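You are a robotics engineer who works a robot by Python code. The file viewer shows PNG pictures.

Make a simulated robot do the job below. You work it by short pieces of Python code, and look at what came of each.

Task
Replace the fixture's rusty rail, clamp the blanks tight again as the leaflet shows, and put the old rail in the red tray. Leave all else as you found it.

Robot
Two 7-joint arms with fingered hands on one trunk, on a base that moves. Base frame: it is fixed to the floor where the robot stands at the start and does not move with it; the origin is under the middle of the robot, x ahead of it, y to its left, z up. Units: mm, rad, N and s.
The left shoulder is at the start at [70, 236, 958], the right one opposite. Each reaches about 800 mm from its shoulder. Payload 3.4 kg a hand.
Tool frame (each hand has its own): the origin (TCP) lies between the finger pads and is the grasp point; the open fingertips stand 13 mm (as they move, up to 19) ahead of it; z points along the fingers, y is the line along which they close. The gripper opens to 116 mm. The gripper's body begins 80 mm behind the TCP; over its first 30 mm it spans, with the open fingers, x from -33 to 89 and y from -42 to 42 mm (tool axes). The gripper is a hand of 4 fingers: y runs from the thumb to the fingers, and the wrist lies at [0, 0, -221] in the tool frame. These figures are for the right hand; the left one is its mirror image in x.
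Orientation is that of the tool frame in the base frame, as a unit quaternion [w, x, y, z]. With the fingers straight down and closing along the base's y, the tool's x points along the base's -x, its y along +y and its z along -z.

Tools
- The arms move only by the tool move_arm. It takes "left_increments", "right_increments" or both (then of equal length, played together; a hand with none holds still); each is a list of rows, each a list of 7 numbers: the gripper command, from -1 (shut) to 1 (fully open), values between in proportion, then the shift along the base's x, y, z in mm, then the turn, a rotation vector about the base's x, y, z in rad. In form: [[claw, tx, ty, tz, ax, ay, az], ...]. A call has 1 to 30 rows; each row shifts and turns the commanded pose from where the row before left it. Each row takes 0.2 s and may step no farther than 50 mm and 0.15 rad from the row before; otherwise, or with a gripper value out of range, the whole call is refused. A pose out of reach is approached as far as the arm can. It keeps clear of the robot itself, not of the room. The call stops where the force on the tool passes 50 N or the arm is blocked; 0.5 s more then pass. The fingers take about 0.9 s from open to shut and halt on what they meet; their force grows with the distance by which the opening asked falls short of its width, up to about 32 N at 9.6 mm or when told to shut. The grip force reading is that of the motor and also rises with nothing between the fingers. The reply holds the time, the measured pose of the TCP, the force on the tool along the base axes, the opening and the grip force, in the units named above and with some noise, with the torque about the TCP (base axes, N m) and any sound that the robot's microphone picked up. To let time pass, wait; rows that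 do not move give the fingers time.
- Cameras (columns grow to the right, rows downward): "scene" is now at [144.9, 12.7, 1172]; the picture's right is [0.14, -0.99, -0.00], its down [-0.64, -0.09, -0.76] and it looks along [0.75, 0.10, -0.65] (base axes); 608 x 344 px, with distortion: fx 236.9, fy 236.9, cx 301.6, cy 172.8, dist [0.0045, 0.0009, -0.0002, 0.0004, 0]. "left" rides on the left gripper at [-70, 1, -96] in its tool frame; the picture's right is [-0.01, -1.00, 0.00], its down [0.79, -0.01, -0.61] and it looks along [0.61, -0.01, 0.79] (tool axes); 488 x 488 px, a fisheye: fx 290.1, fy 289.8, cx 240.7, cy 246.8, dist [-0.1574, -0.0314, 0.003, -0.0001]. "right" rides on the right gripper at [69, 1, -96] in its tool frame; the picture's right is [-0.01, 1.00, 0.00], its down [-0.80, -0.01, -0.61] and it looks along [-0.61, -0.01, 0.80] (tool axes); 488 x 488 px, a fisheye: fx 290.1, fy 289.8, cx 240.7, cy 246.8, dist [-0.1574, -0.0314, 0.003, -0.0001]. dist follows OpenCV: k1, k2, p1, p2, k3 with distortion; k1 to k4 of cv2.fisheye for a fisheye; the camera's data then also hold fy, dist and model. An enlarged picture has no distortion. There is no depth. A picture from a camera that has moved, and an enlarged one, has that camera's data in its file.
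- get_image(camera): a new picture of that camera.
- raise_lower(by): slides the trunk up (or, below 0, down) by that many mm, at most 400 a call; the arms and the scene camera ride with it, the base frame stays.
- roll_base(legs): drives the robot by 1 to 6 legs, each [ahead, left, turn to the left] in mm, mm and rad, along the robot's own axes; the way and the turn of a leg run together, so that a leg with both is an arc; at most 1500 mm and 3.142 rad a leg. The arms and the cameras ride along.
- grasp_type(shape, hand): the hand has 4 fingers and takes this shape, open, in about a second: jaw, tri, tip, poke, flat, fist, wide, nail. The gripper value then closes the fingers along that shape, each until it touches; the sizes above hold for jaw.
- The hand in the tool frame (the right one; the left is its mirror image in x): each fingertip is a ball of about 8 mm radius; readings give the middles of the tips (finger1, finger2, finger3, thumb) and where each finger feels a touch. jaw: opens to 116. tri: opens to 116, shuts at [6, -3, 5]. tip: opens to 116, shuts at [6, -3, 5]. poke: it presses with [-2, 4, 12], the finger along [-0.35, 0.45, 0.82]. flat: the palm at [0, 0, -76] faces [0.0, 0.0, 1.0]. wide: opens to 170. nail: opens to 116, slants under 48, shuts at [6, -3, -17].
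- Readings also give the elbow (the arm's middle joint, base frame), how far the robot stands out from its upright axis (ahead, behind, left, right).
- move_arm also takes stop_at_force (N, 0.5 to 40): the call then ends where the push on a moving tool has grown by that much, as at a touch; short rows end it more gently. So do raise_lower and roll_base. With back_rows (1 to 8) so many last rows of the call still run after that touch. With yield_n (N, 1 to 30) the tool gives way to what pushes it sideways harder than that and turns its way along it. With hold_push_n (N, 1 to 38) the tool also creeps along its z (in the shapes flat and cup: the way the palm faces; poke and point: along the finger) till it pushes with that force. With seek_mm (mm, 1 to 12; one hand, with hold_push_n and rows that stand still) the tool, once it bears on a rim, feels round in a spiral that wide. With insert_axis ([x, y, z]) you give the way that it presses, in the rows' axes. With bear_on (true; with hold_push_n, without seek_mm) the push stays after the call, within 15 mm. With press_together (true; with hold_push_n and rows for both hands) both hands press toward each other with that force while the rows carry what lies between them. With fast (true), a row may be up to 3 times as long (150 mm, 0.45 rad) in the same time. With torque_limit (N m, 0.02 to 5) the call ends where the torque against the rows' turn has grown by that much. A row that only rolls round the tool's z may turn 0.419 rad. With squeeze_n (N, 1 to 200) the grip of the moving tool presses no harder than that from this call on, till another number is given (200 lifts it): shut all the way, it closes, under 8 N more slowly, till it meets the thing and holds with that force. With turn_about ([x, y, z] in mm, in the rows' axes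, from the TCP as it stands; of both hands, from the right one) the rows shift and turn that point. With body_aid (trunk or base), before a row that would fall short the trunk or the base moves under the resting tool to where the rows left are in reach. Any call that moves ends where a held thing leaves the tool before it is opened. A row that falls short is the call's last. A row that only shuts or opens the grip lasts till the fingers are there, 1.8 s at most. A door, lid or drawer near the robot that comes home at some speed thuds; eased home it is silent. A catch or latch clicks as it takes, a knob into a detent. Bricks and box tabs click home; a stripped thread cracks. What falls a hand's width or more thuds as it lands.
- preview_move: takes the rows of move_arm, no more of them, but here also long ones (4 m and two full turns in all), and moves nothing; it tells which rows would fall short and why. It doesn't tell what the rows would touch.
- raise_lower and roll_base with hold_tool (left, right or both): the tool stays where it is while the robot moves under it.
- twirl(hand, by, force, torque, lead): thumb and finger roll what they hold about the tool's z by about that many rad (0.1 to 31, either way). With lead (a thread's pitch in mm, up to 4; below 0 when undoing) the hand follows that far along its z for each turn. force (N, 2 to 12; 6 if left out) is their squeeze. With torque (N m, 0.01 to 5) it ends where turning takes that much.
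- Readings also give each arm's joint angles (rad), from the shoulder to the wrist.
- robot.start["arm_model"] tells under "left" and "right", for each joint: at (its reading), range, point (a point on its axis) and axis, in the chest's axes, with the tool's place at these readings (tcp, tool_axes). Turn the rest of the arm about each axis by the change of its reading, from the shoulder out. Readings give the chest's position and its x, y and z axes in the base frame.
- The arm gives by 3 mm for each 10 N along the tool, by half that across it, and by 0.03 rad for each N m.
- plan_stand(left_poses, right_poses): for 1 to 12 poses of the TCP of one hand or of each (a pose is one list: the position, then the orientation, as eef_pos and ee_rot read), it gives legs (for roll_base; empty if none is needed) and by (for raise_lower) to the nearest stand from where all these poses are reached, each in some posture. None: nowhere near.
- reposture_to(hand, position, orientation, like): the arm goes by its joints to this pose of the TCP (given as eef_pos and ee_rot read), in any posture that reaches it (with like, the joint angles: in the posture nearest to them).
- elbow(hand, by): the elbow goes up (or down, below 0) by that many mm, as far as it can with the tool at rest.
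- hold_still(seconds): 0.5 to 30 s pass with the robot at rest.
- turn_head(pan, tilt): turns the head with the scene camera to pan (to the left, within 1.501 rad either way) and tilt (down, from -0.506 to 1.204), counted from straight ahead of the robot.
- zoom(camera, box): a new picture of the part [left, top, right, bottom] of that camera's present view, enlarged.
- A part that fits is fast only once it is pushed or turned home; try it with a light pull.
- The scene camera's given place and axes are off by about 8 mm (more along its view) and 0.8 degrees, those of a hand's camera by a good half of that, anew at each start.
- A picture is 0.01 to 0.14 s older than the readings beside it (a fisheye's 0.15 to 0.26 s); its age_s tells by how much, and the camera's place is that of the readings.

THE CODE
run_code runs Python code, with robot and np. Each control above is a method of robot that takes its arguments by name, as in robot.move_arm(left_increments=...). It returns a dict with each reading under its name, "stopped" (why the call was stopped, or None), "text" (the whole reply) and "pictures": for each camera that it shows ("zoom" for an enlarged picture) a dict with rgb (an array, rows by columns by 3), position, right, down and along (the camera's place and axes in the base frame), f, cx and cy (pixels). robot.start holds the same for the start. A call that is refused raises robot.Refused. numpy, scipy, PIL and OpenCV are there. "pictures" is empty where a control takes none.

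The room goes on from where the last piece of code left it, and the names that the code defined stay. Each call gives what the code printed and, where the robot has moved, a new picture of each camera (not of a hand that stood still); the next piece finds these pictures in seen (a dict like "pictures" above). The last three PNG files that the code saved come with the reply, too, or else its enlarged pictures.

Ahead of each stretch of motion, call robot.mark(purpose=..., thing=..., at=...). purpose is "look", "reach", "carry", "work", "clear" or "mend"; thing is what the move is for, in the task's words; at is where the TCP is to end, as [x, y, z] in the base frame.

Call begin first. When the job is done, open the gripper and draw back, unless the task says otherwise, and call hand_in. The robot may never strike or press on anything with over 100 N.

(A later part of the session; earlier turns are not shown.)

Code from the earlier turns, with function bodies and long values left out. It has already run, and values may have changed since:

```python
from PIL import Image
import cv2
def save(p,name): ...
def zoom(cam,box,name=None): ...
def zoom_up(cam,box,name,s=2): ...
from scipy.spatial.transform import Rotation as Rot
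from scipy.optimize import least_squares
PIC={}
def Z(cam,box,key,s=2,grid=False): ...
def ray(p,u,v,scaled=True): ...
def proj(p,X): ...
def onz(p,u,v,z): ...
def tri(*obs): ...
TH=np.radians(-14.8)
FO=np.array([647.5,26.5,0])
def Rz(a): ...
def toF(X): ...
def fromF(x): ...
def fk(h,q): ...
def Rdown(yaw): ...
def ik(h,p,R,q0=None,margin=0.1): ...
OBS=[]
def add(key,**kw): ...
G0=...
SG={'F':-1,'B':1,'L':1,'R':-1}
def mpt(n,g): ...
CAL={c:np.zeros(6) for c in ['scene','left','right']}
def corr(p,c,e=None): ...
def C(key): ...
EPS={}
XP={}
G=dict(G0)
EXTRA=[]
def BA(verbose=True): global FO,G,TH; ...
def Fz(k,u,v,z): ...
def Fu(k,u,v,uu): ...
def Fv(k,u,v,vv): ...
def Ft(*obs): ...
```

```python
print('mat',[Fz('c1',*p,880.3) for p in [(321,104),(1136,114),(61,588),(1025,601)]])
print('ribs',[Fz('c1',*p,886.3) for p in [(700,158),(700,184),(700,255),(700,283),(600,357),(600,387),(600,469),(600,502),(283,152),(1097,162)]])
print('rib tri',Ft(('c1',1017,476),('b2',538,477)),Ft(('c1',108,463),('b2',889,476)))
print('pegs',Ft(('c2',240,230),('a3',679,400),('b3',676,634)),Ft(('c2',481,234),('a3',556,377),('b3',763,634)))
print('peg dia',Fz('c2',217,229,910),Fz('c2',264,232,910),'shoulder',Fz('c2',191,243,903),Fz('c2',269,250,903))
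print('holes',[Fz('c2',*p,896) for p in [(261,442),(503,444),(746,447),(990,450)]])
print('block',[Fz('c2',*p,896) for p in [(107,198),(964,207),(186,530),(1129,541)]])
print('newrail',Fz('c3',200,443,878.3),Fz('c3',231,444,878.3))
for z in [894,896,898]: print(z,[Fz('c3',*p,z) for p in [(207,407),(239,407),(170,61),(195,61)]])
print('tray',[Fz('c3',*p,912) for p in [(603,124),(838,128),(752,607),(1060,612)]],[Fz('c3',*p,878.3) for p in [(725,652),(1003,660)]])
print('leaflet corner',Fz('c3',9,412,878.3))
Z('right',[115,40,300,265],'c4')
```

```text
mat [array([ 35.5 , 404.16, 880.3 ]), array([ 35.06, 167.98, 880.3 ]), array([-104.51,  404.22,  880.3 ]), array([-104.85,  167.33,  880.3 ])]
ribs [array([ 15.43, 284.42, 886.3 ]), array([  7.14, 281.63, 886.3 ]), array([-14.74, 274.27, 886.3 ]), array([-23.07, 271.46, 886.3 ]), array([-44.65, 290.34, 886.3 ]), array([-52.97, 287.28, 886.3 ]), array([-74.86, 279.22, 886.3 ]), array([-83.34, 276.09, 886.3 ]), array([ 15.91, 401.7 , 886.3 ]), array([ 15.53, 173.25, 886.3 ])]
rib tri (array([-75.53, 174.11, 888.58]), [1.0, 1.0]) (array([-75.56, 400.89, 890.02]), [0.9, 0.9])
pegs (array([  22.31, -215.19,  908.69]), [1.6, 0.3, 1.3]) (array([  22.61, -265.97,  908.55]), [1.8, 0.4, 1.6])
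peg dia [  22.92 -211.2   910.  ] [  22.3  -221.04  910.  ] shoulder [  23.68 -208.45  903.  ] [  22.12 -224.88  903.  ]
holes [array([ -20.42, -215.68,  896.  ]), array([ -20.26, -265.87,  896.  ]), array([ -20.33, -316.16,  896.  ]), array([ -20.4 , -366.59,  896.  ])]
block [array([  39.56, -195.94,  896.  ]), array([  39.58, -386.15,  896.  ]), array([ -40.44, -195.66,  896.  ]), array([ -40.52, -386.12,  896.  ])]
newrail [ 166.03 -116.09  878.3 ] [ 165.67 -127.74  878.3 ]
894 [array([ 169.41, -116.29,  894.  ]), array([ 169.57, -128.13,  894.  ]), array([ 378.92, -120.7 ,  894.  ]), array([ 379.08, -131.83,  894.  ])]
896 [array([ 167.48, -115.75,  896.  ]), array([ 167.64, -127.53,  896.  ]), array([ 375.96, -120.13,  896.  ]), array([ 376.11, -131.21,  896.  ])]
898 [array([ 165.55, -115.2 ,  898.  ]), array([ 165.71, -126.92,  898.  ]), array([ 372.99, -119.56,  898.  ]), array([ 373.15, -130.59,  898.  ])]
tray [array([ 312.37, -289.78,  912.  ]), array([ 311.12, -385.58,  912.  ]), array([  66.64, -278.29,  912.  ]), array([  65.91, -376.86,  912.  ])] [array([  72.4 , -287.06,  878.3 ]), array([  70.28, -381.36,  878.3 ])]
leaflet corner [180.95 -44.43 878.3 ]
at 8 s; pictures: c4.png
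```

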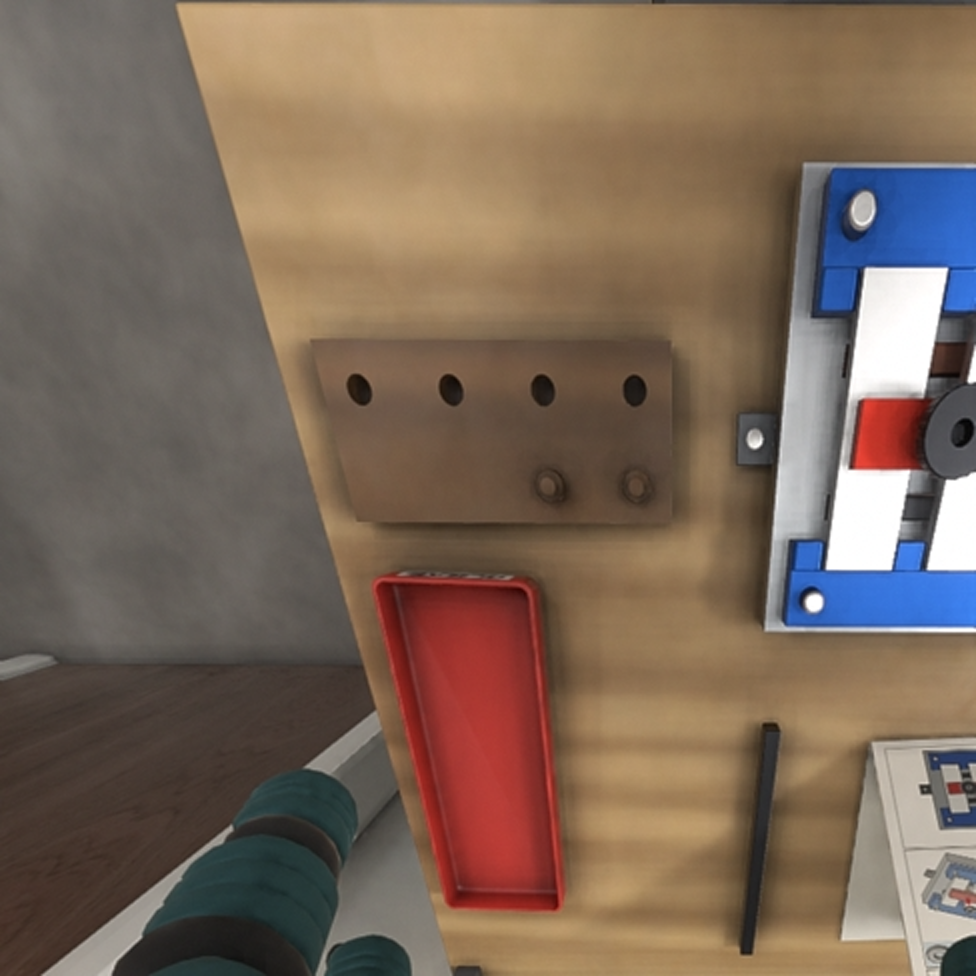

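```python
ST={}
def upd(r):
    ST.update({k:v for k,v in r.items() if k not in('pictures',)}); return r
def q2R(q): return Rot.from_quat([q[1],q[2],q[3],q[0]]).as_matrix()
def pose(h): return np.array(ST[h+'_eef_pos'],float),q2R(ST[h+'_ee_rot'])
def yawF(R): return np.degrees(np.arctan2(-R[1,0],-R[0,0])-TH)
def RF(yaw): return Rdown(TH+np.radians(yaw))
def tipsF(h):
    p,R=pose(h); return np.array([toF(p+R@np.array(t)) for t in ST[h+'_fingertips']])
def show(h,full=False):
    p,R=pose(h); tilt=Rz(-TH)@R[:,2]
    print(h,'t',ST['time_s'],'F',toF(p),'yaw %.2f'%((yawF(R)+180)%360-180),'tilt(mrad)',(tilt[:2]*1000).round(0),'force',Rz(-TH)@np.array(ST[h+'_ft_force']),'tq',Rz(-TH)@np.array(ST[h+'_torque']),'w',ST[h+'_grip_width'],'gf',ST[h+'_grip_force'],'stop',ST['stopped'])
    if full: print('  tips',ST[h+'_fingertips'],'q',ST[h+'_joint angles'])
    ex=[l for l in ST['text'].split('\n') if not any(l.startswith(s) for s in ['time_s','left_eef','left_ee_','left_ft_force:','left_torque','left_grip','left_shape','left_fingertips','left_joint','left_elbow','right_eef','right_ee_','right_ft_force:','right_torque','right_grip','right_shape','right_fingertips','right_joint','right_elbow','trunk','robot x','stands','chest','head'])]
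    if ex: print('  ',ex)
def claw(w): return float(np.clip(w/116*2-1,-1,1))
GR={'left':1.0,'right':1.0}
def path(h,wps,yaw=None,g=None,step=40,n=None,rad=25,rs=(0,1),gs=(0,1),start=None,ease=True):
    """rows through waypoints (fixture frame), corners rounded; yaw in deg (fixture frame), turned in the share rs of the way"""
    p0,Ra=pose(h) if start is None else start
    P=[p0]+[fromF(w) for w in wps]; pts=[P[0]]
    for i in range(1,len(P)-1):
        a,b,c=P[i-1],P[i],P[i+1]; la,lc=np.linalg.norm(b-a),np.linalg.norm(c-b)
        s=b+(a-b)/max(la,1e-6)*min(rad,la*0.45); e=b+(c-b)/max(lc,1e-6)*min(rad,lc*0.45)
        pts+=[(1-t)**2*s+2*t*(1-t)*b+t*t*e for t in np.linspace(0,1,9)]
    pts.append(P[-1]); pts=np.array(pts); L=np.r_[0,np.cumsum(np.linalg.norm(np.diff(pts,axis=0),axis=1)+1e-9)]
    if yaw is None: rv=np.zeros(3)
    else: rv=Rot.from_matrix(RF(yaw)@Ra.T).as_rotvec()
    ang=np.linalg.norm(rv); k=1.5 if ease else 1
    sm=(lambda t: t*t*(3-2*t)) if ease else (lambda t:t)
    if n is None: n=int(max(1,np.ceil(k*L[-1]/step),np.ceil(ang/0.145/(rs[1]-rs[0])+ (1 if ang>0.145 else 0))))
    t=np.linspace(0,1,n+1); X=np.array([np.interp(sm(t)*L[-1],L,pts[:,j]) for j in range(3)]).T
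    a=np.clip((t-rs[0])/(rs[1]-rs[0]),0,1); g0=GR[h]; g1=g0 if g is None else g
    gg=g0+(g1-g0)*np.clip((t-gs[0])/(gs[1]-gs[0]),0,1)
    return [[float(gg[i+1]),*map(float,X[i+1]-X[i]),*map(float,rv*(a[i+1]-a[i]))] for i in range(n)]
def still(h,n=1,g=None): return [[GR[h] if g is None else g,0,0,0,0,0,0] for _ in range(n)]
def run(left=None,right=None,**kw):
    if left and right:
        n=max(len(left),len(right)); left=left+[[left[-1][0],0,0,0,0,0,0]]*(n-len(left)); right=right+[[right[-1][0],0,0,0,0,0,0]]*(n-len(right))
    a={}
    if left: a['left_increments']=left
    if right: a['right_increments']=right
    r=upd(robot.move_arm(**a,**kw))
    if left: GR['left']=left[-1][0]
    if right: GR['right']=right[-1][0]
    return r
def mark(purpose,thing,at): robot.mark(purpose=purpose,thing=thing,at=[round(float(x),1) for x in fromF(at)])
mark('reach','left clamp knob',[0,58,1005])
upd(robot.grasp_type(shape='tip',hand='right')); show('right',True)
rows=path('right',[[0,40,1060],[4,58,1005]],yaw=0,g=claw(56),rad=60)
print(robot.preview_move(right_increments=rows)['text']); show('left')
```

```text
right t 8.8 F [  81.97 -193.12 1245.9 ] yaw 0.53 tilt(mrad) [-2. -0.] force [-0.01  0.41  0.1 ] tq [-0.03 -0.02 -0.01] w 116.2 gf 0.1 stop None
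  tips [[18.6, 66.1, 5.3], [-19.4, 66.6, 5.5], [-19.2, -65.0, 4.4], [19.2, -65.7, 5.5]] q [2.608, 0.48, -2.012, 1.175, 2.37, -2.009, -0.902]
every row is in reach
right fingertips at the last pose, as now bent (base frame): [[664.0, 150.0, 1001.0], [701.0, 140.0, 1001.0], [666.0, 12.0, 1001.0], [629.0, 22.0, 1001.0]]
left t 8.8 F [ 123.33  244.43 1254.1 ] yaw 0.53 tilt(mrad) [-2. -0.] force [ 0.16  0.56 -0.1 ] tq [-0.    0.01  0.02] w 115.8 gf 0.0 stop None
at 9 s; pictures: scene
```

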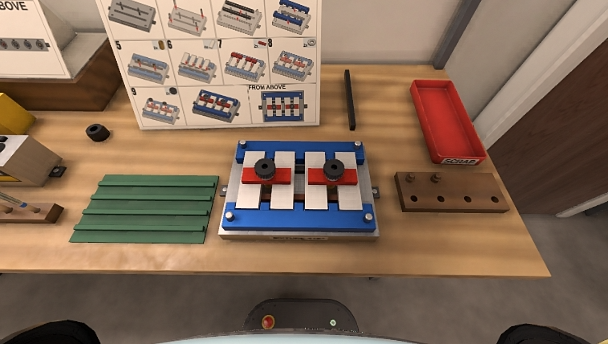

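```python
run(right=rows); show('right',True); print(tipsF('right'))
Z('right',[140,140,350,350],'d1'); Z('scene',[205,110,395,230],'d2')
```

```text
right t 12.7 F [   0.02   59.45 1006.4 ] yaw -0.05 tilt(mrad) [-4. -3.] force [-0.62 -0.38  0.  ] tq [-0.01  0.03  0.01] w 56.5 gf 0.1 stop None
  tips [[19.0, 36.6, 5.5], [-19.3, 35.5, 5.0], [-19.2, -36.0, 5.4], [18.8, -35.5, 5.0]] q [2.396, 0.04, -1.962, 1.682, 2.405, -1.257, -0.232]
   ["right joints allow a turn about the tool's z of: [3.491, -2.967]"]
[[ -18.97   96.05 1000.88]
 [  19.34   94.92 1001.24]
 [  19.17   23.42 1001.02]
 [ -18.82   23.95 1001.56]]
at 13 s; pictures: scene, right, d1.png, d2.png
```

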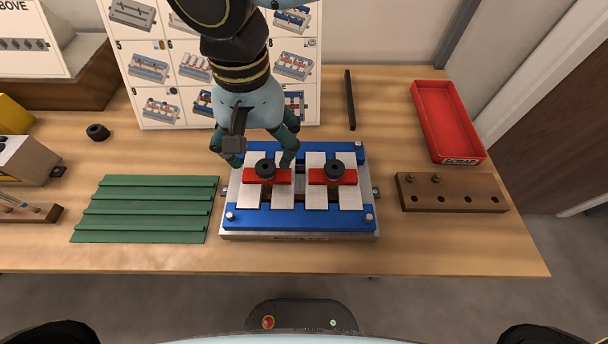

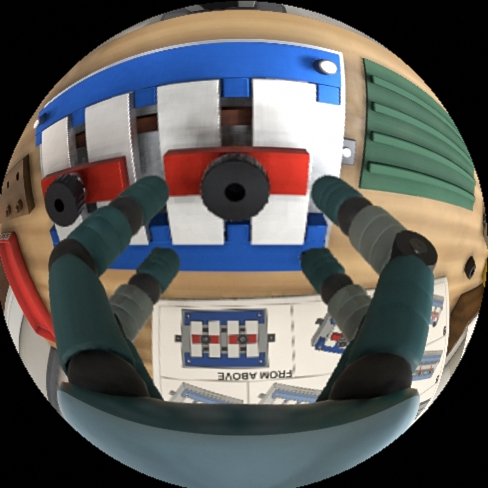

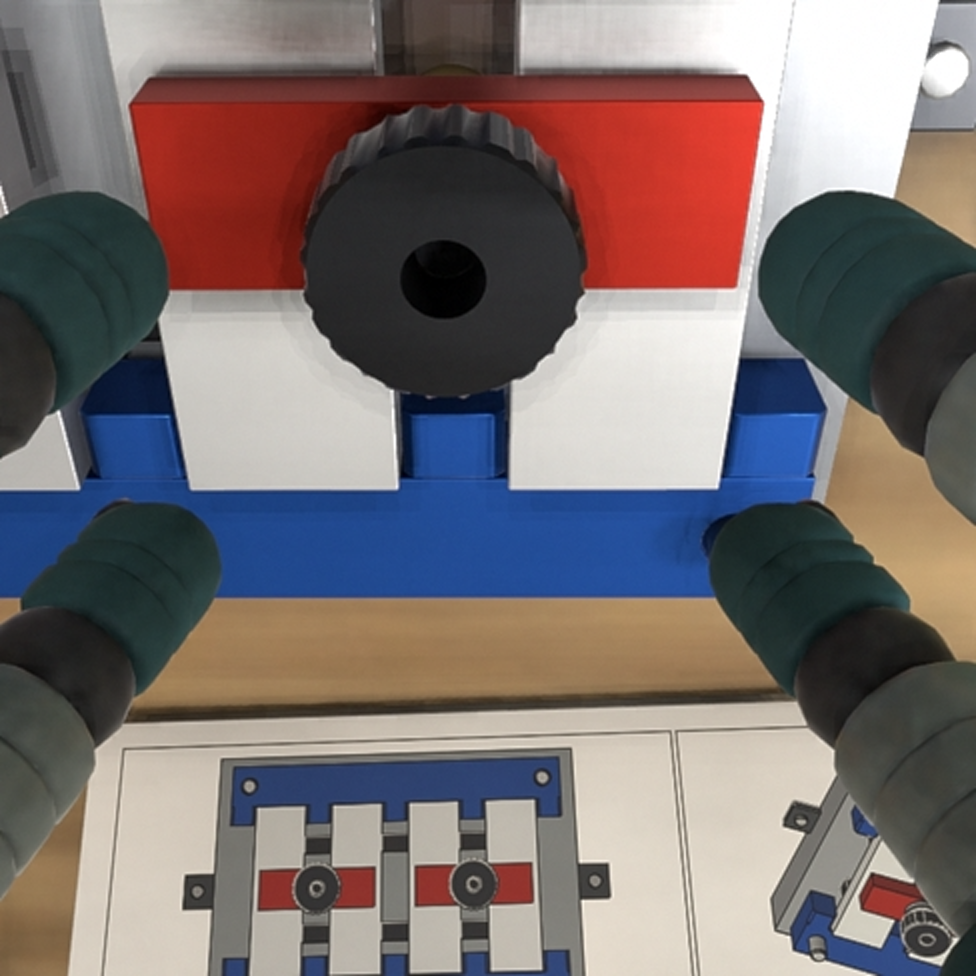

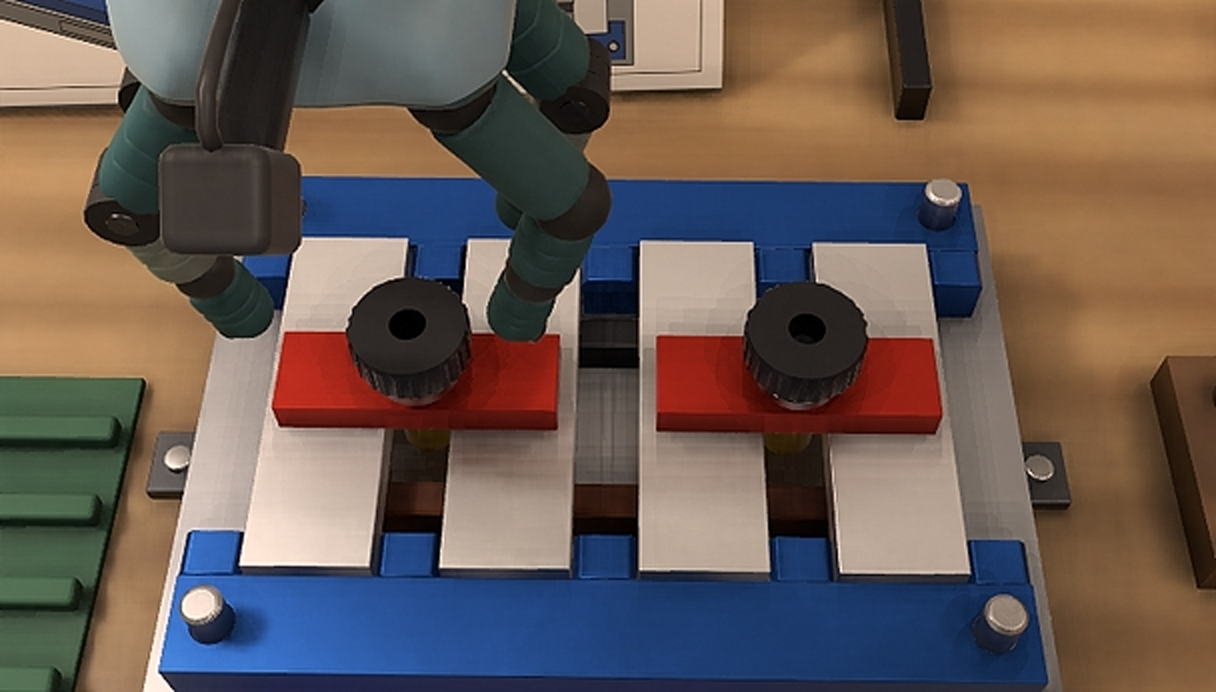

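```python
print(ST['text'])
add('d1',kL=(443,279),sLFR=(130,102),sLFL=(763,101),sLBL=(737,288),b1BL=(718,489),b1BR=(510,489),b2BL=(398,489),b2BR=(190,489),b3BL=(79,490),tL=(945,69))
add('d2',kL=(406,324),kR=(806,328),dBR=(941,192),dFL=(202,602),dFR=(1006,610),tL=(177,457),tR=(1040,468))
Z('right',[20,30,400,270],'d3')
BA()
def overlay(key,circles=(),pts=(),lines=(),name='ov.png',cal=True):
    p=C(key) if cal else PIC[key]; s=p.get('s',1); im=cv2.resize(p['rgb'],None,fx=s,fy=s,interpolation=cv2.INTER_CUBIC).copy()
    def P(X): return tuple((proj(p,X)*16).round().astype(int))
    for X,r in circles:
        d=X-p['position']; d/=np.linalg.norm(d); a=np.cross(d,[0.3,1,0.1]); a/=np.linalg.norm(a); b=np.cross(d,a)
        cv2.polylines(im,[np.array([P(X+r*(a*np.cos(t)+b*np.sin(t))) for t in np.linspace(0,6.3,40)],np.int32)],True,(255,255,0),1,cv2.LINE_AA,4)
    for X in pts: cv2.circle(im,P(X),48,(0,255,0),1,cv2.LINE_AA,4)
    for L in lines: cv2.polylines(im,[np.array([P(X) for X in L],np.int32)],False,(0,255,255),1,cv2.LINE_AA,4)
    Image.fromarray(im).save(name)
overlay('d1',circles=[(fromF(t),8) for t in tipsF('right')])
```

```text
time_s: 12.7
left_eef_pos: [830.9, 231.6, 1253.7]
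left_ee_rot: [-0.001, 0.127, 0.992, -0.001]
left_ft_force: [-0.2, -0.5, 0.8]
left_torque: [-0.02, 0.02, 0.0]
left_grip_width: 115.8
left_grip_force: 0.0
left_shape: jaw
left_fingertips: [[-18.9, 66.5, 5.2], [19.8, 66.3, 5.5], [19.5, -65.7, 5.0], [-18.6, -65.6, 5.3]]
left_joint angles: [2.62, 0.353, -2.353, 0.86, -0.674, 2.009, -1.255]
left_elbow: [595.1, 358.1, 1326.7]
right_eef_pos: [663.0, 82.4, 1006.4]
right_ee_rot: [-0.002, 0.132, 0.991, -0.001]
right_ft_force: [-0.7, -0.2, 0.0]
right_torque: [0.0, 0.03, 0.01]
right_grip_width: 56.5
right_grip_force: 0.1
right_shape: tip
right_fingertips: [[19.0, 36.6, 5.5], [-19.3, 35.5, 5.0], [-19.2, -36.0, 5.4], [18.8, -35.5, 5.0]]
right_joint angles: [2.396, 0.04, -1.962, 1.682, 2.405, -1.257, -0.232]
right_elbow: [504.2, -166.8, 1307.9]
right joints allow a turn about the tool's z of: [3.491, -2.967]
trunk travel left (down, up): [-615.0, 325.0]
robot x, y, heading: [301.1, 115.5, -0.256]
stands out: [576.0, 263.0, 386.0, 299.0]
chest position: [307.0, 112.0, 1107.8]
chest axes: [[0.9676, -0.2525, -0.0026], [0.2525, 0.9676, -0.0009], [0.0027, 0.0002, 1.0]]
head pan, tilt: [-0.002, 1.0]
{'ox': (646.35, 1.2), 'oy': (23.7, 1.69), 'th': (-15.09, 0.1), 'zt': (878.88, 1.6), 'bu': (96.57, 0.21), 'bv': (134.73, 0.25), 'zb': (908.08, 1.58), 'du': (75.12, 0.17), 'dv': (111.66, 0.21), 'zd': (941.4, 1.58), 'cu': (90.24, 0.25), 'cv': (124.54, 0.27), 'zc': (928.03, 1.56), 'lu': (59.75, 0.12), 'w': (18.93, 0.07), 'p': (57.88, 0.1), 'zk': (932.7, 1.57), 'su': (13.77, 0.09), 'sv': (42.62, 0.11), 'zs': (944.75, 1.58), 'zn': (969.9, 1.58), 'tv': (147.06, 0.28), 'ztab': (886.61, 1.61)}
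scene [ 2.86 -3.77  2.27 -1.67 -0.87 -4.53] [1.91 1.47 1.63 1.68 1.67 1.55]
left [ 0.66  2.21  0.97  2.64 -4.91  3.37] [1.83 2.   1.83 3.48 2.31 2.28]
right [-0.18  0.74  3.86  3.15 -0.41 -5.06] [1.74 1.37 1.53 1.53 1.54 1.45]
x_h1 [ -20.29 -214.96  896.75]
x_h2 [ -20.28 -264.69  896.35]
x_h3 [ -20.21 -314.63  896.6 ]
x_h4 [ -20.12 -364.48  896.65]
x_peg1 [  21.98 -213.67  908.45]
x_peg2 [  22.69 -263.81  908.47]
rms 0.934519049794109 [('a1', 'sLFL', array([-0.9, -6.1])), ('a1', 'sRFR', array([-0.5,  5.1]))]
at 13 s; pictures: d3.png, ov.png
```

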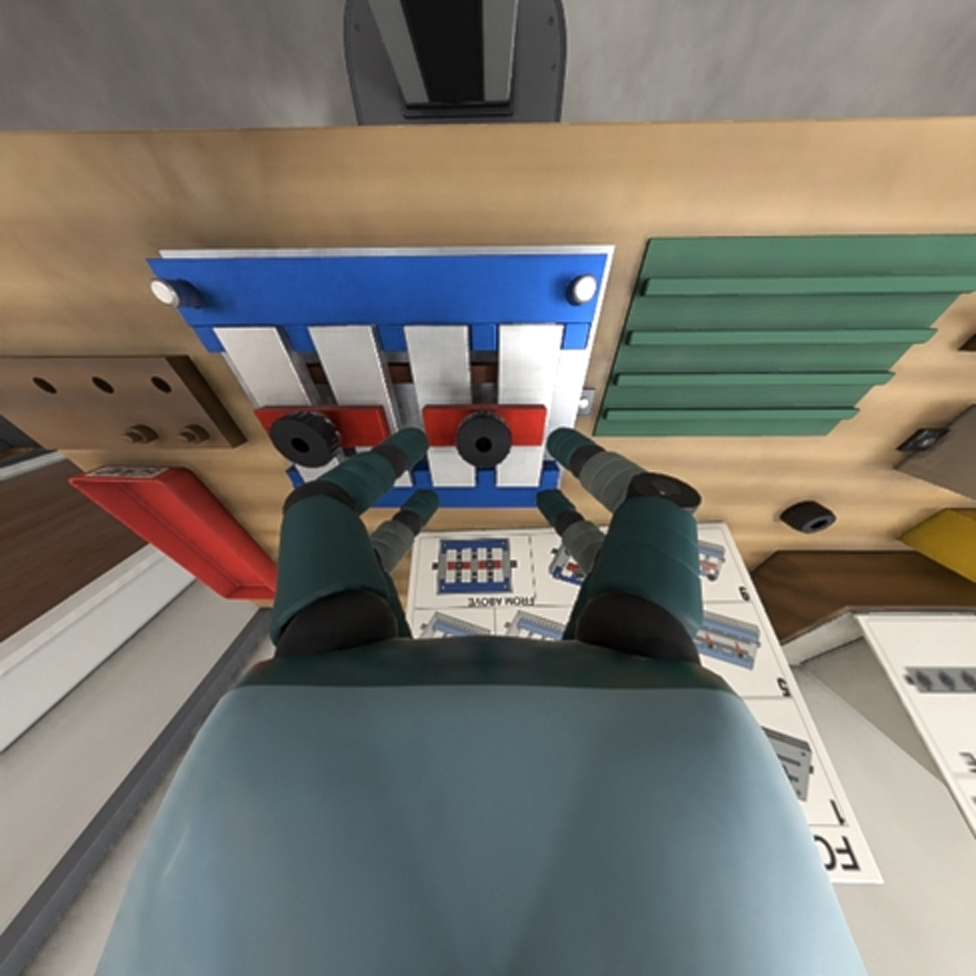

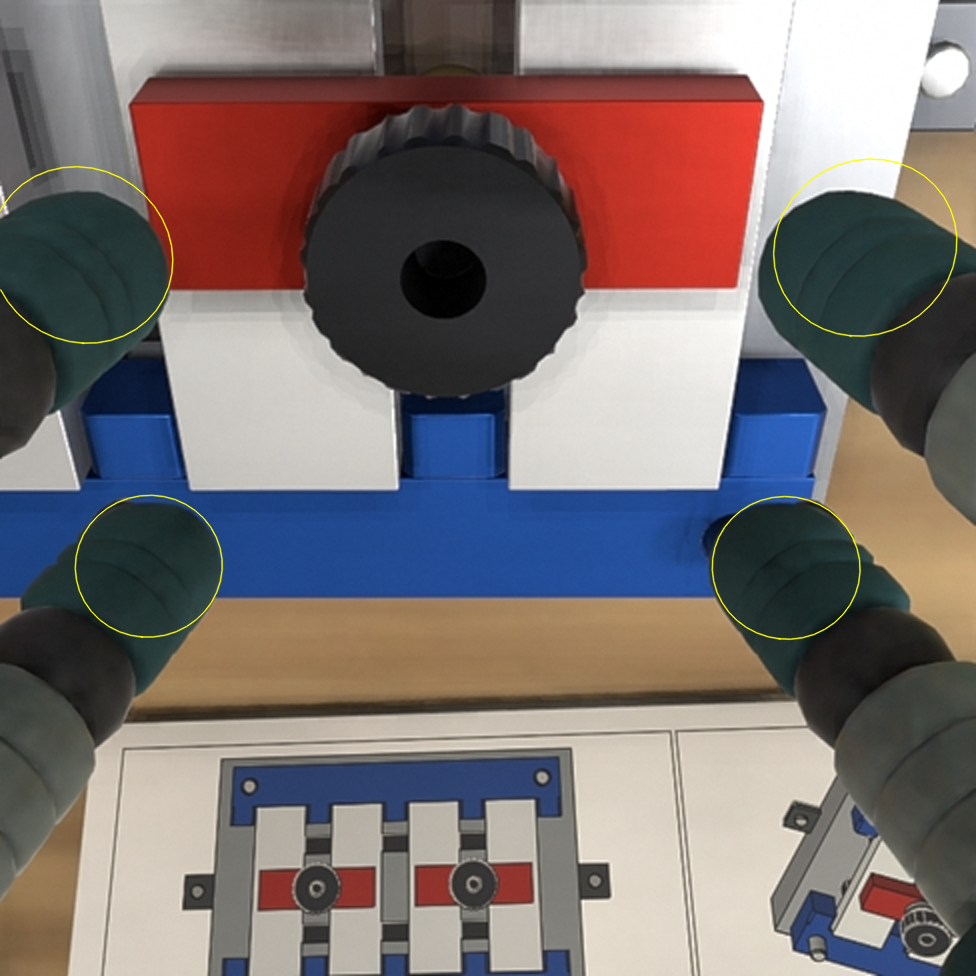

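```python
r=robot.get_image(camera='right'); print(r['text'])
Z('right',[140,140,350,350],'d4')
print({a:b for a,b in PIC['d4'].items() if a!='rgb'}); print({a:b for a,b in PIC['d1'].items() if a!='rgb'})
overlay('d4',circles=[(fromF(t),8) for t in tipsF('right')],cal=False,name='ov.png')
Z('scene',[200,110,301,175],'d5')
overlay('d5',circles=[(fromF(t),8) for t in tipsF('right')],name='ov2.png')
```

```text
taken
{'position': array([ 598. ,  100.8, 1102.5]), 'right': array([ 0.27,  0.96, -0.  ]), 'down': array([ 0.77, -0.21,  0.6 ]), 'along': array([ 0.58, -0.17, -0.8 ]), 'f': 573.5, 'cx': 232.1, 'cy': 248.8, 'age_s': 0.197, 's': 2, 'cam': 'right'}
{'position': array([ 598. ,  100.8, 1102.5]), 'right': array([ 0.27,  0.96, -0.  ]), 'down': array([ 0.77, -0.21,  0.6 ]), 'along': array([ 0.58, -0.17, -0.8 ]), 'f': 573.5, 'cx': 232.1, 'cy': 248.8, 'age_s': 0.197, 's': 2, 'cam': 'right'}
at 13 s; pictures: ov.png, d5.png, ov2.png
```

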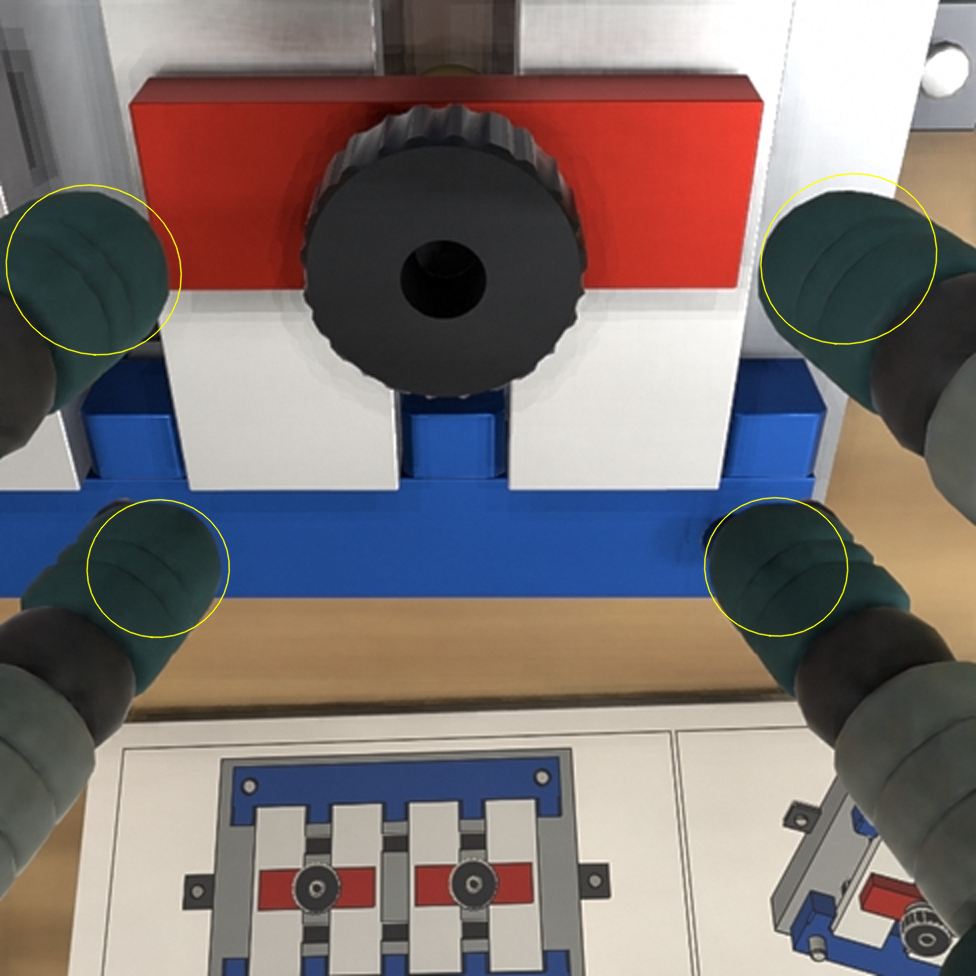

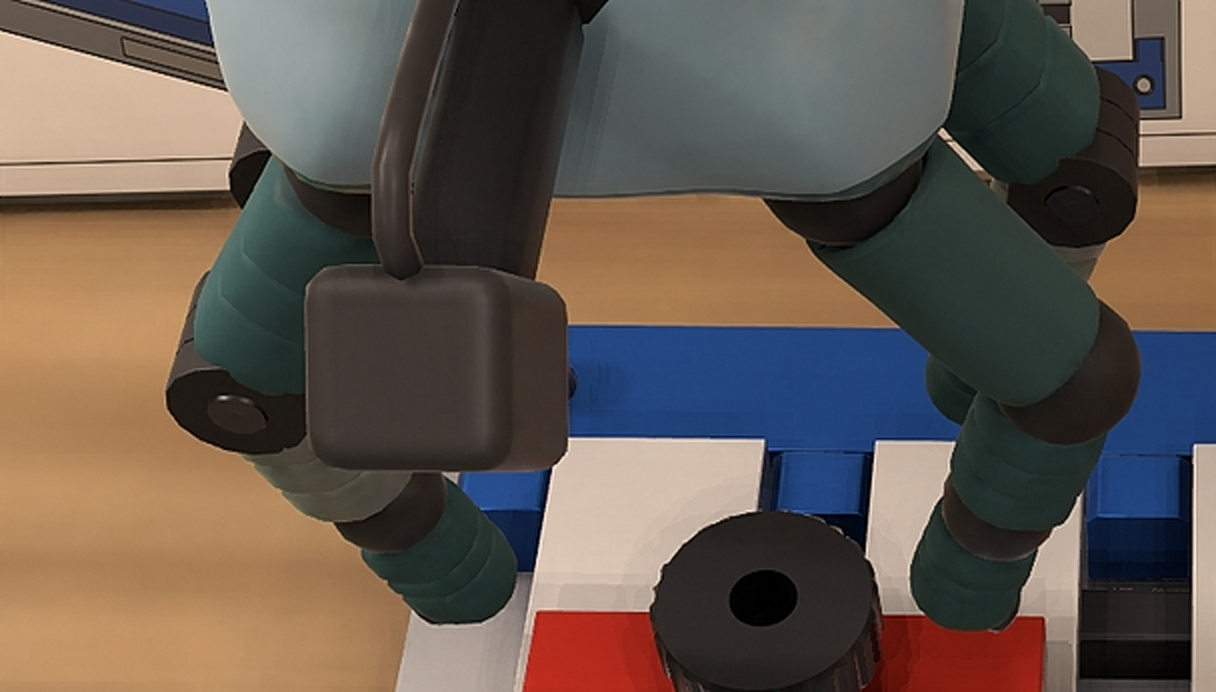

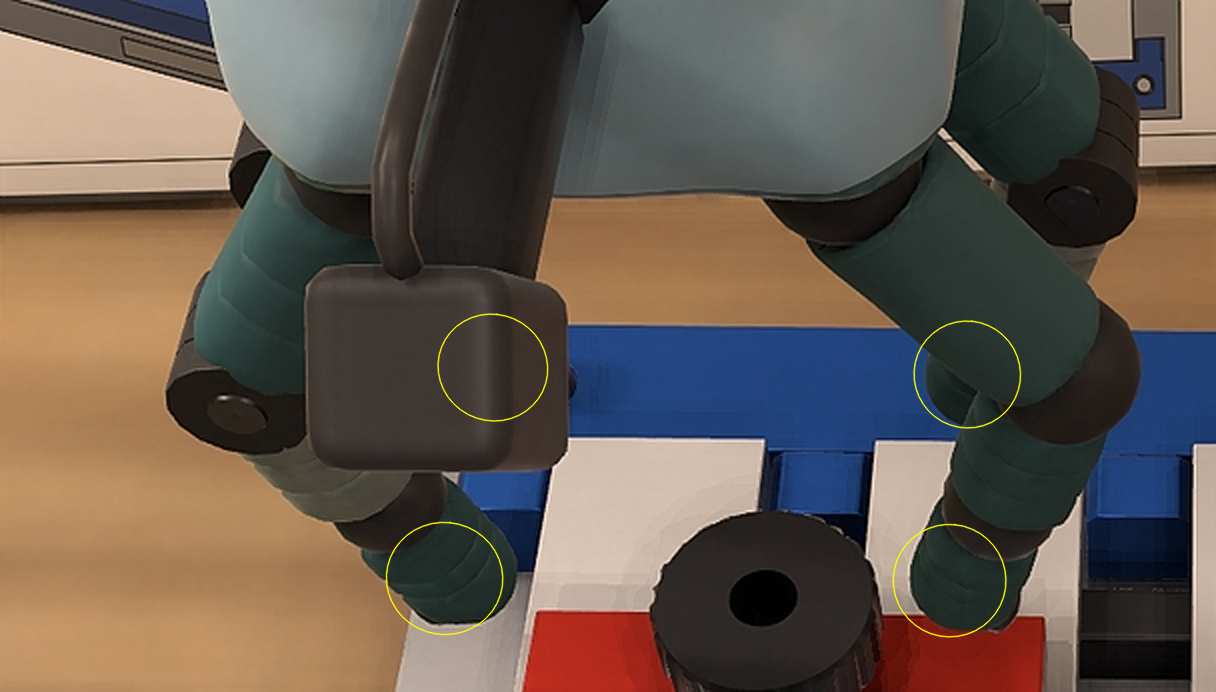

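```python
def addtips(key,h,sil,sig=0.8):
    p,R=pose(h); T=[p+R@np.array(t) for t in ST[h+'_fingertips']]
    def fn(g,cal,xp):
        c=corr(PIC[key],cal[PIC[key]['cam']]); out=[]
        for i,uvs in sil.items():
            for uv in uvs:
                o,d=ray(c,*uv); w=T[i]-o; out.append((np.linalg.norm(w-d*(w@d))-7.6)/sig)
        return np.array(out)
    EXTRA.append(fn); return fn
f1=addtips('d1','right',{3:[(168,275),(140,210),(85,192)],0:[(759,270),(785,212),(845,191)],2:[(220,567),(200,520),(160,503)],1:[(709,565),(730,518),(770,503)]})
f2=addtips('d5','right',{0:[(517,572),(495,614),(455,623)],3:[(911,578),(930,618),(965,630)],2:[(926,372),(945,413)]})
add('d3',dFL=(582,290),dFR=(163,292),kL=(484,445),kR=(298,445),pFL=(614,246),pFR=(160,250),x_h1=(162,384),x_h2=(103,384),x_h3=(44,385))
EXTRA.append(lambda g,cal,xp: np.array([(g['p']-58)/0.05,(g['lu']-60)/0.1]))
BA(); print(f1(G,CAL,XP),f2(G,CAL,XP)); show('right')
```

```text
{'ox': (644.67, 0.64), 'oy': (25.01, 0.34), 'th': (-15.08, 0.09), 'zt': (879.87, 0.87), 'bu': (96.76, 0.16), 'bv': (134.96, 0.17), 'zb': (909.09, 0.82), 'du': (75.27, 0.14), 'dv': (111.86, 0.15), 'zd': (942.56, 0.82), 'cu': (90.42, 0.21), 'cv': (124.8, 0.2), 'zc': (929.1, 0.82), 'lu': (59.91, 0.07), 'w': (18.97, 0.06), 'p': (58.0, 0.04), 'zk': (933.8, 0.8), 'su': (13.79, 0.09), 'sv': (42.7, 0.09), 'zs': (945.91, 0.82), 'zn': (971.16, 0.82), 'tv': (147.34, 0.2), 'ztab': (887.66, 0.86)}
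scene [ 1.75 -2.89 -0.61 -1.59 -0.9  -4.73] [0.72 0.69 1.03 1.65 1.61 1.41]
left [-0.3   4.64  0.23  2.45 -5.54  2.68] [0.92 1.8  1.27 3.27 2.14 1.96]
right [ 0.71  0.03  1.35  3.06 -0.09 -5.71] [0.35 0.36 0.97 1.41 1.27 1.3 ]
x_h1 [ -20.04 -215.17  897.22]
x_h2 [ -20.23 -265.09  897.13]
x_h3 [ -20.19 -315.14  897.46]
x_h4 [ -20.05 -365.1   897.44]
x_peg1 [  22.09 -213.98  909.37]
x_peg2 [  22.81 -264.2   909.36]
rms 0.9418531274163602 [('b2', 'b1BL', array([-3.1, -0. ])), ('a1', 'sLFL', array([-0.8, -6.1])), ('a1', 'sRFR', array([-0.4,  4.9]))]
[ 0.06  0.1  -0.63  0.35 -0.26 -1.32  0.48  0.63  0.28 -0.74  0.12  0.39] [ 0.8   0.32 -0.43 -0.96 -0.21  0.45 -0.09  0.42]
right t 12.7 F [   2.77   60.18 1006.4 ] yaw -0.10 tilt(mrad) [-4. -3.] force [-0.62 -0.38  0.  ] tq [-0.01  0.03  0.01] w 56.5 gf 0.1 stop None
   ["right joints allow a turn about the tool's z of: [3.491, -2.967]"]
at 13 s; pictures: none, as the robot has not moved
```

```python
mark('reach','left clamp knob',[0,58,969.7])
run(right=path('right',[[0,58,969.7]],yaw=0,g=claw(48),step=15)); show('right',True)
run(right=still('right',1,-1),squeeze_n=10); show('right',True); print(tipsF('right'))
```

```text
right t 14.0 F [  3.34  58.05 970.3 ] yaw -0.10 tilt(mrad) [4. 3.] force [-0.01 -0.73  0.4 ] tq [ 0.   -0.01  0.02] w 47.0 gf 0.0 stop None
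  tips [[19.3, 32.5, 4.5], [-18.9, 32.6, 5.3], [-19.2, -31.4, 5.2], [19.5, -32.2, 5.3]] q [2.37, 0.023, -2.019, 1.747, 2.367, -1.145, -0.206]
   ["right joints allow a turn about the tool's z of: [3.491, -2.967]"]
right t 15.8 F [  3.66  56.48 968.8 ] yaw -0.10 tilt(mrad) [4. 3.] force [-0.76  0.52 -0.1 ] tq [0.05 0.07 0.03] w 14.0 gf 6.6 stop None
  tips [[19.5, 14.8, 4.3], [-19.1, 12.7, 3.6], [-19.1, -12.4, 5.0], [19.0, -15.0, 4.0]] q [2.37, 0.023, -2.019, 1.747, 2.367, -1.143, -0.208]
   ['left_mean force: [-0.33, 0.05, 0.05]', 'right_mean force: [-0.3, 0.16, -0.09]', 'right_touch: [[14.7, 9.8, 4.6], [-14.4, 8.7, 4.2], [-14.8, -8.5, 5.0], [15.4, -11.1, 3.0]]', "right joints allow a turn about the tool's z of: [3.491, -2.967]"]
[[-15.79  71.33 964.47]
 [ 22.8   69.16 965.3 ]
 [ 22.76  44.06 963.84]
 [-15.35  41.52 964.69]]
at 16 s; pictures: scene, right
```

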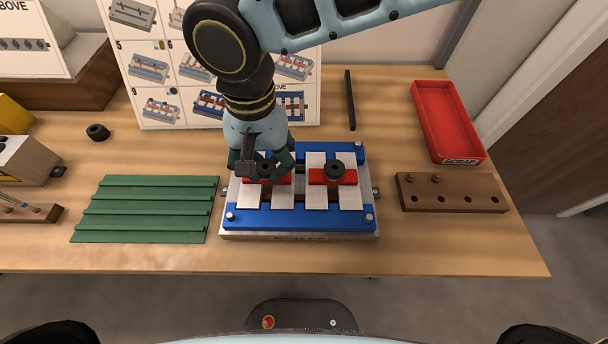

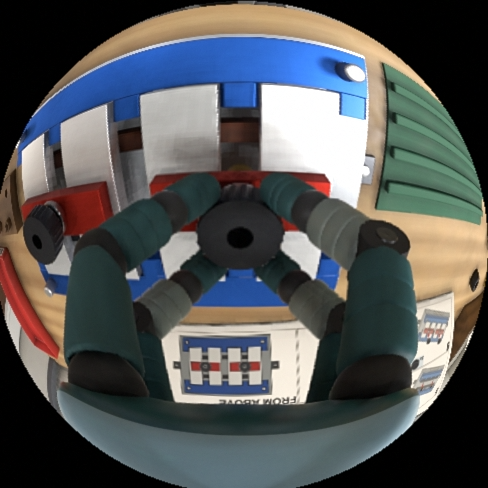

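```python
CMD={'right':(fromF([3.98,56.52,968.3]),Rot.from_rotvec(Rz(TH)@np.array([0.003,-0.004,0])).as_matrix()@RF(-0.05))}
print(Rz(-TH)@CMD['right'][1][:,2]*1000, ST['chest position'], ST['robot x, y, heading'])
Z('right',[130,60,370,300],'e1'); Z('scene',[205,110,395,230],'e2')
overlay('e1',circles=[(fromF(t),7.6) for t in tipsF('right')],pts=[mpt(n,G) for n in ['kL','b1FL','b1FR','b2FL','b2FR','dFL','sLFL','sLFR','tL']])
```

```text
[   4.      3.   -999.99] [307.1, 112.1, 1108.0] [301.1, 115.5, -0.256]
at 16 s; pictures: e1.png, e2.png, ov.png
```

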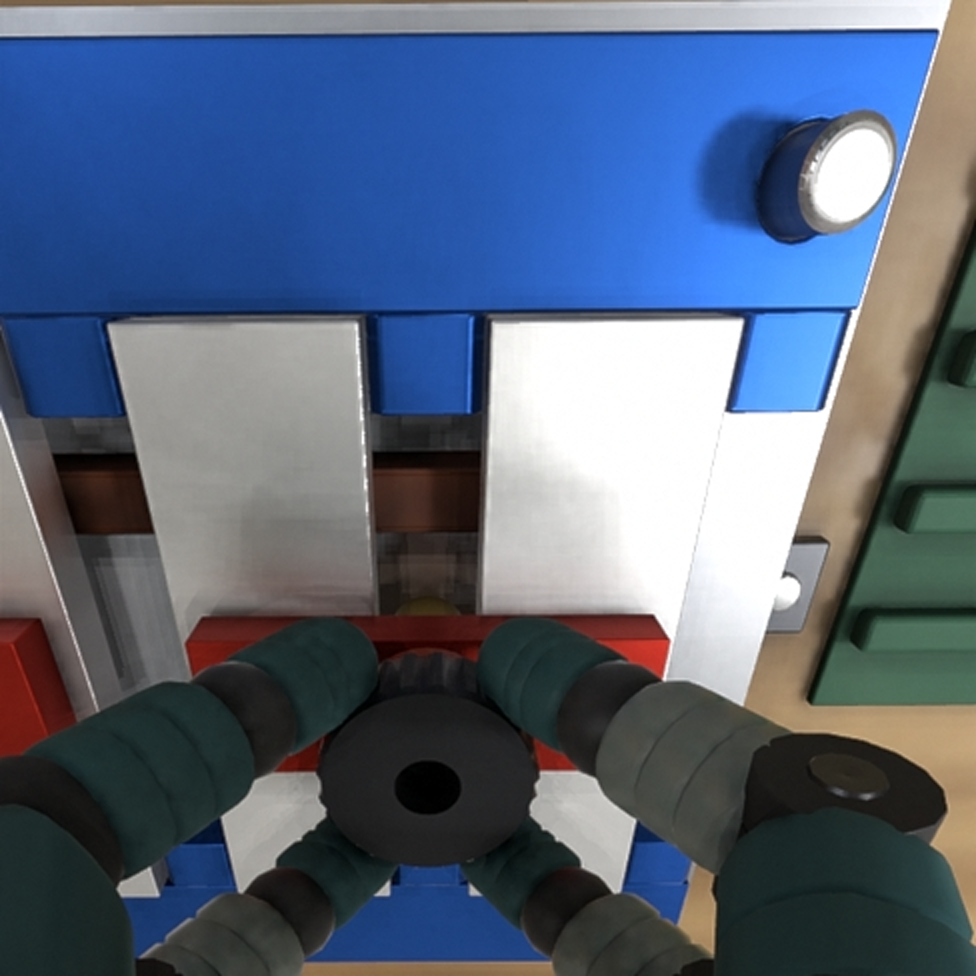

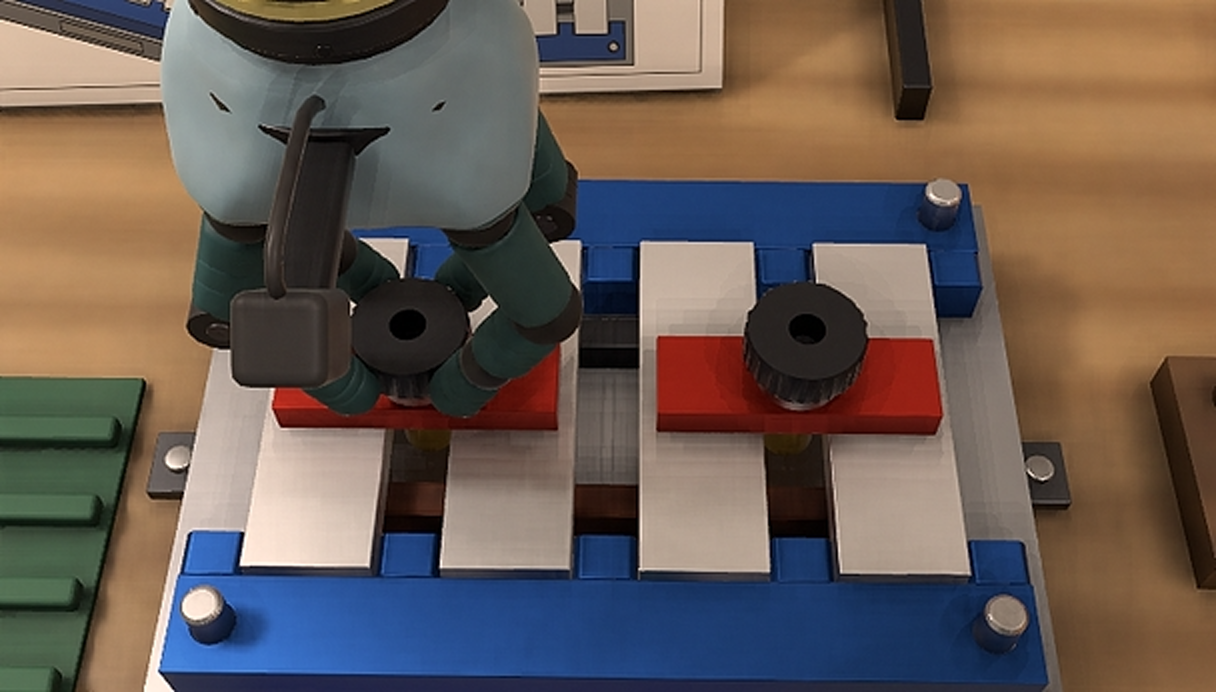

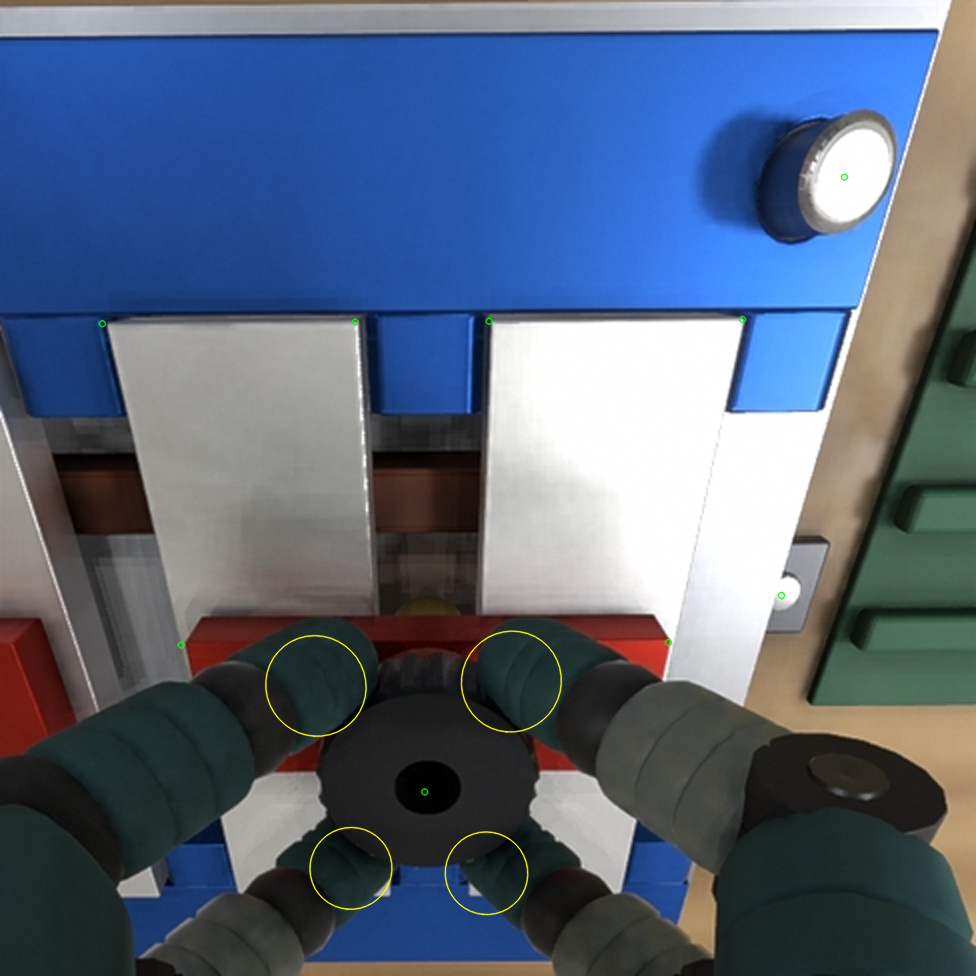

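```python
print({a:b for a,b in PIC['e1'].items() if a!='rgb'})
p=dict(seen['right']); p['cam']='right'; p['s']=3; PIC['e3']=p
print({a:b for a,b in p.items() if a!='rgb'}); print(pose('right'))
overlay('e3',circles=[(fromF(t),7.6) for t in tipsF('right')],pts=[mpt(n,G) for n in ['kL','b1FL','b1FR','b2FL','b2FR','dFL','sLFL','sLFR','tL']],name='ov.png')
Image.open('ov.png').crop((400,100,1150,950)).save('ov.png')
Z('scene',[225,130,326,195],'e5')
overlay('e5',circles=[(fromF(t),7.6) for t in tipsF('right')],pts=[mpt('kL',G)],name='ov2.png')
```

```text
{'position': array([ 594.5,   98.9, 1064.6]), 'right': array([0.27, 0.96, 0.  ]), 'down': array([ 0.76, -0.22,  0.61]), 'along': array([ 0.59, -0.16, -0.79]), 'f': 358.4, 'cx': 214.0, 'cy': 404.3, 'age_s': 0.184, 's': 2, 'cam': 'right'}
{'position': array([ 594.5,   98.9, 1064.6]), 'right': array([0.27, 0.96, 0.  ]), 'down': array([ 0.76, -0.22,  0.61]), 'along': array([ 0.59, -0.16, -0.79]), 'f': 290.1, 'cx': 240.7, 'cy': 246.8, 'fy': 289.8, 'dist': array([-0.16, -0.03,  0.  , -0.  ]), 'model': 'fisheye', 'age_s': 0.184, 'cam': 'right', 's': 3}
(array([662.9,  78.6, 968.8]), array([[-0.97,  0.26,  0.  ],
       [ 0.26,  0.97,  0.  ],
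       [-0.  ,  0.  , -1.  ]]))
at 16 s; pictures: ov.png, e5.png, ov2.png
```

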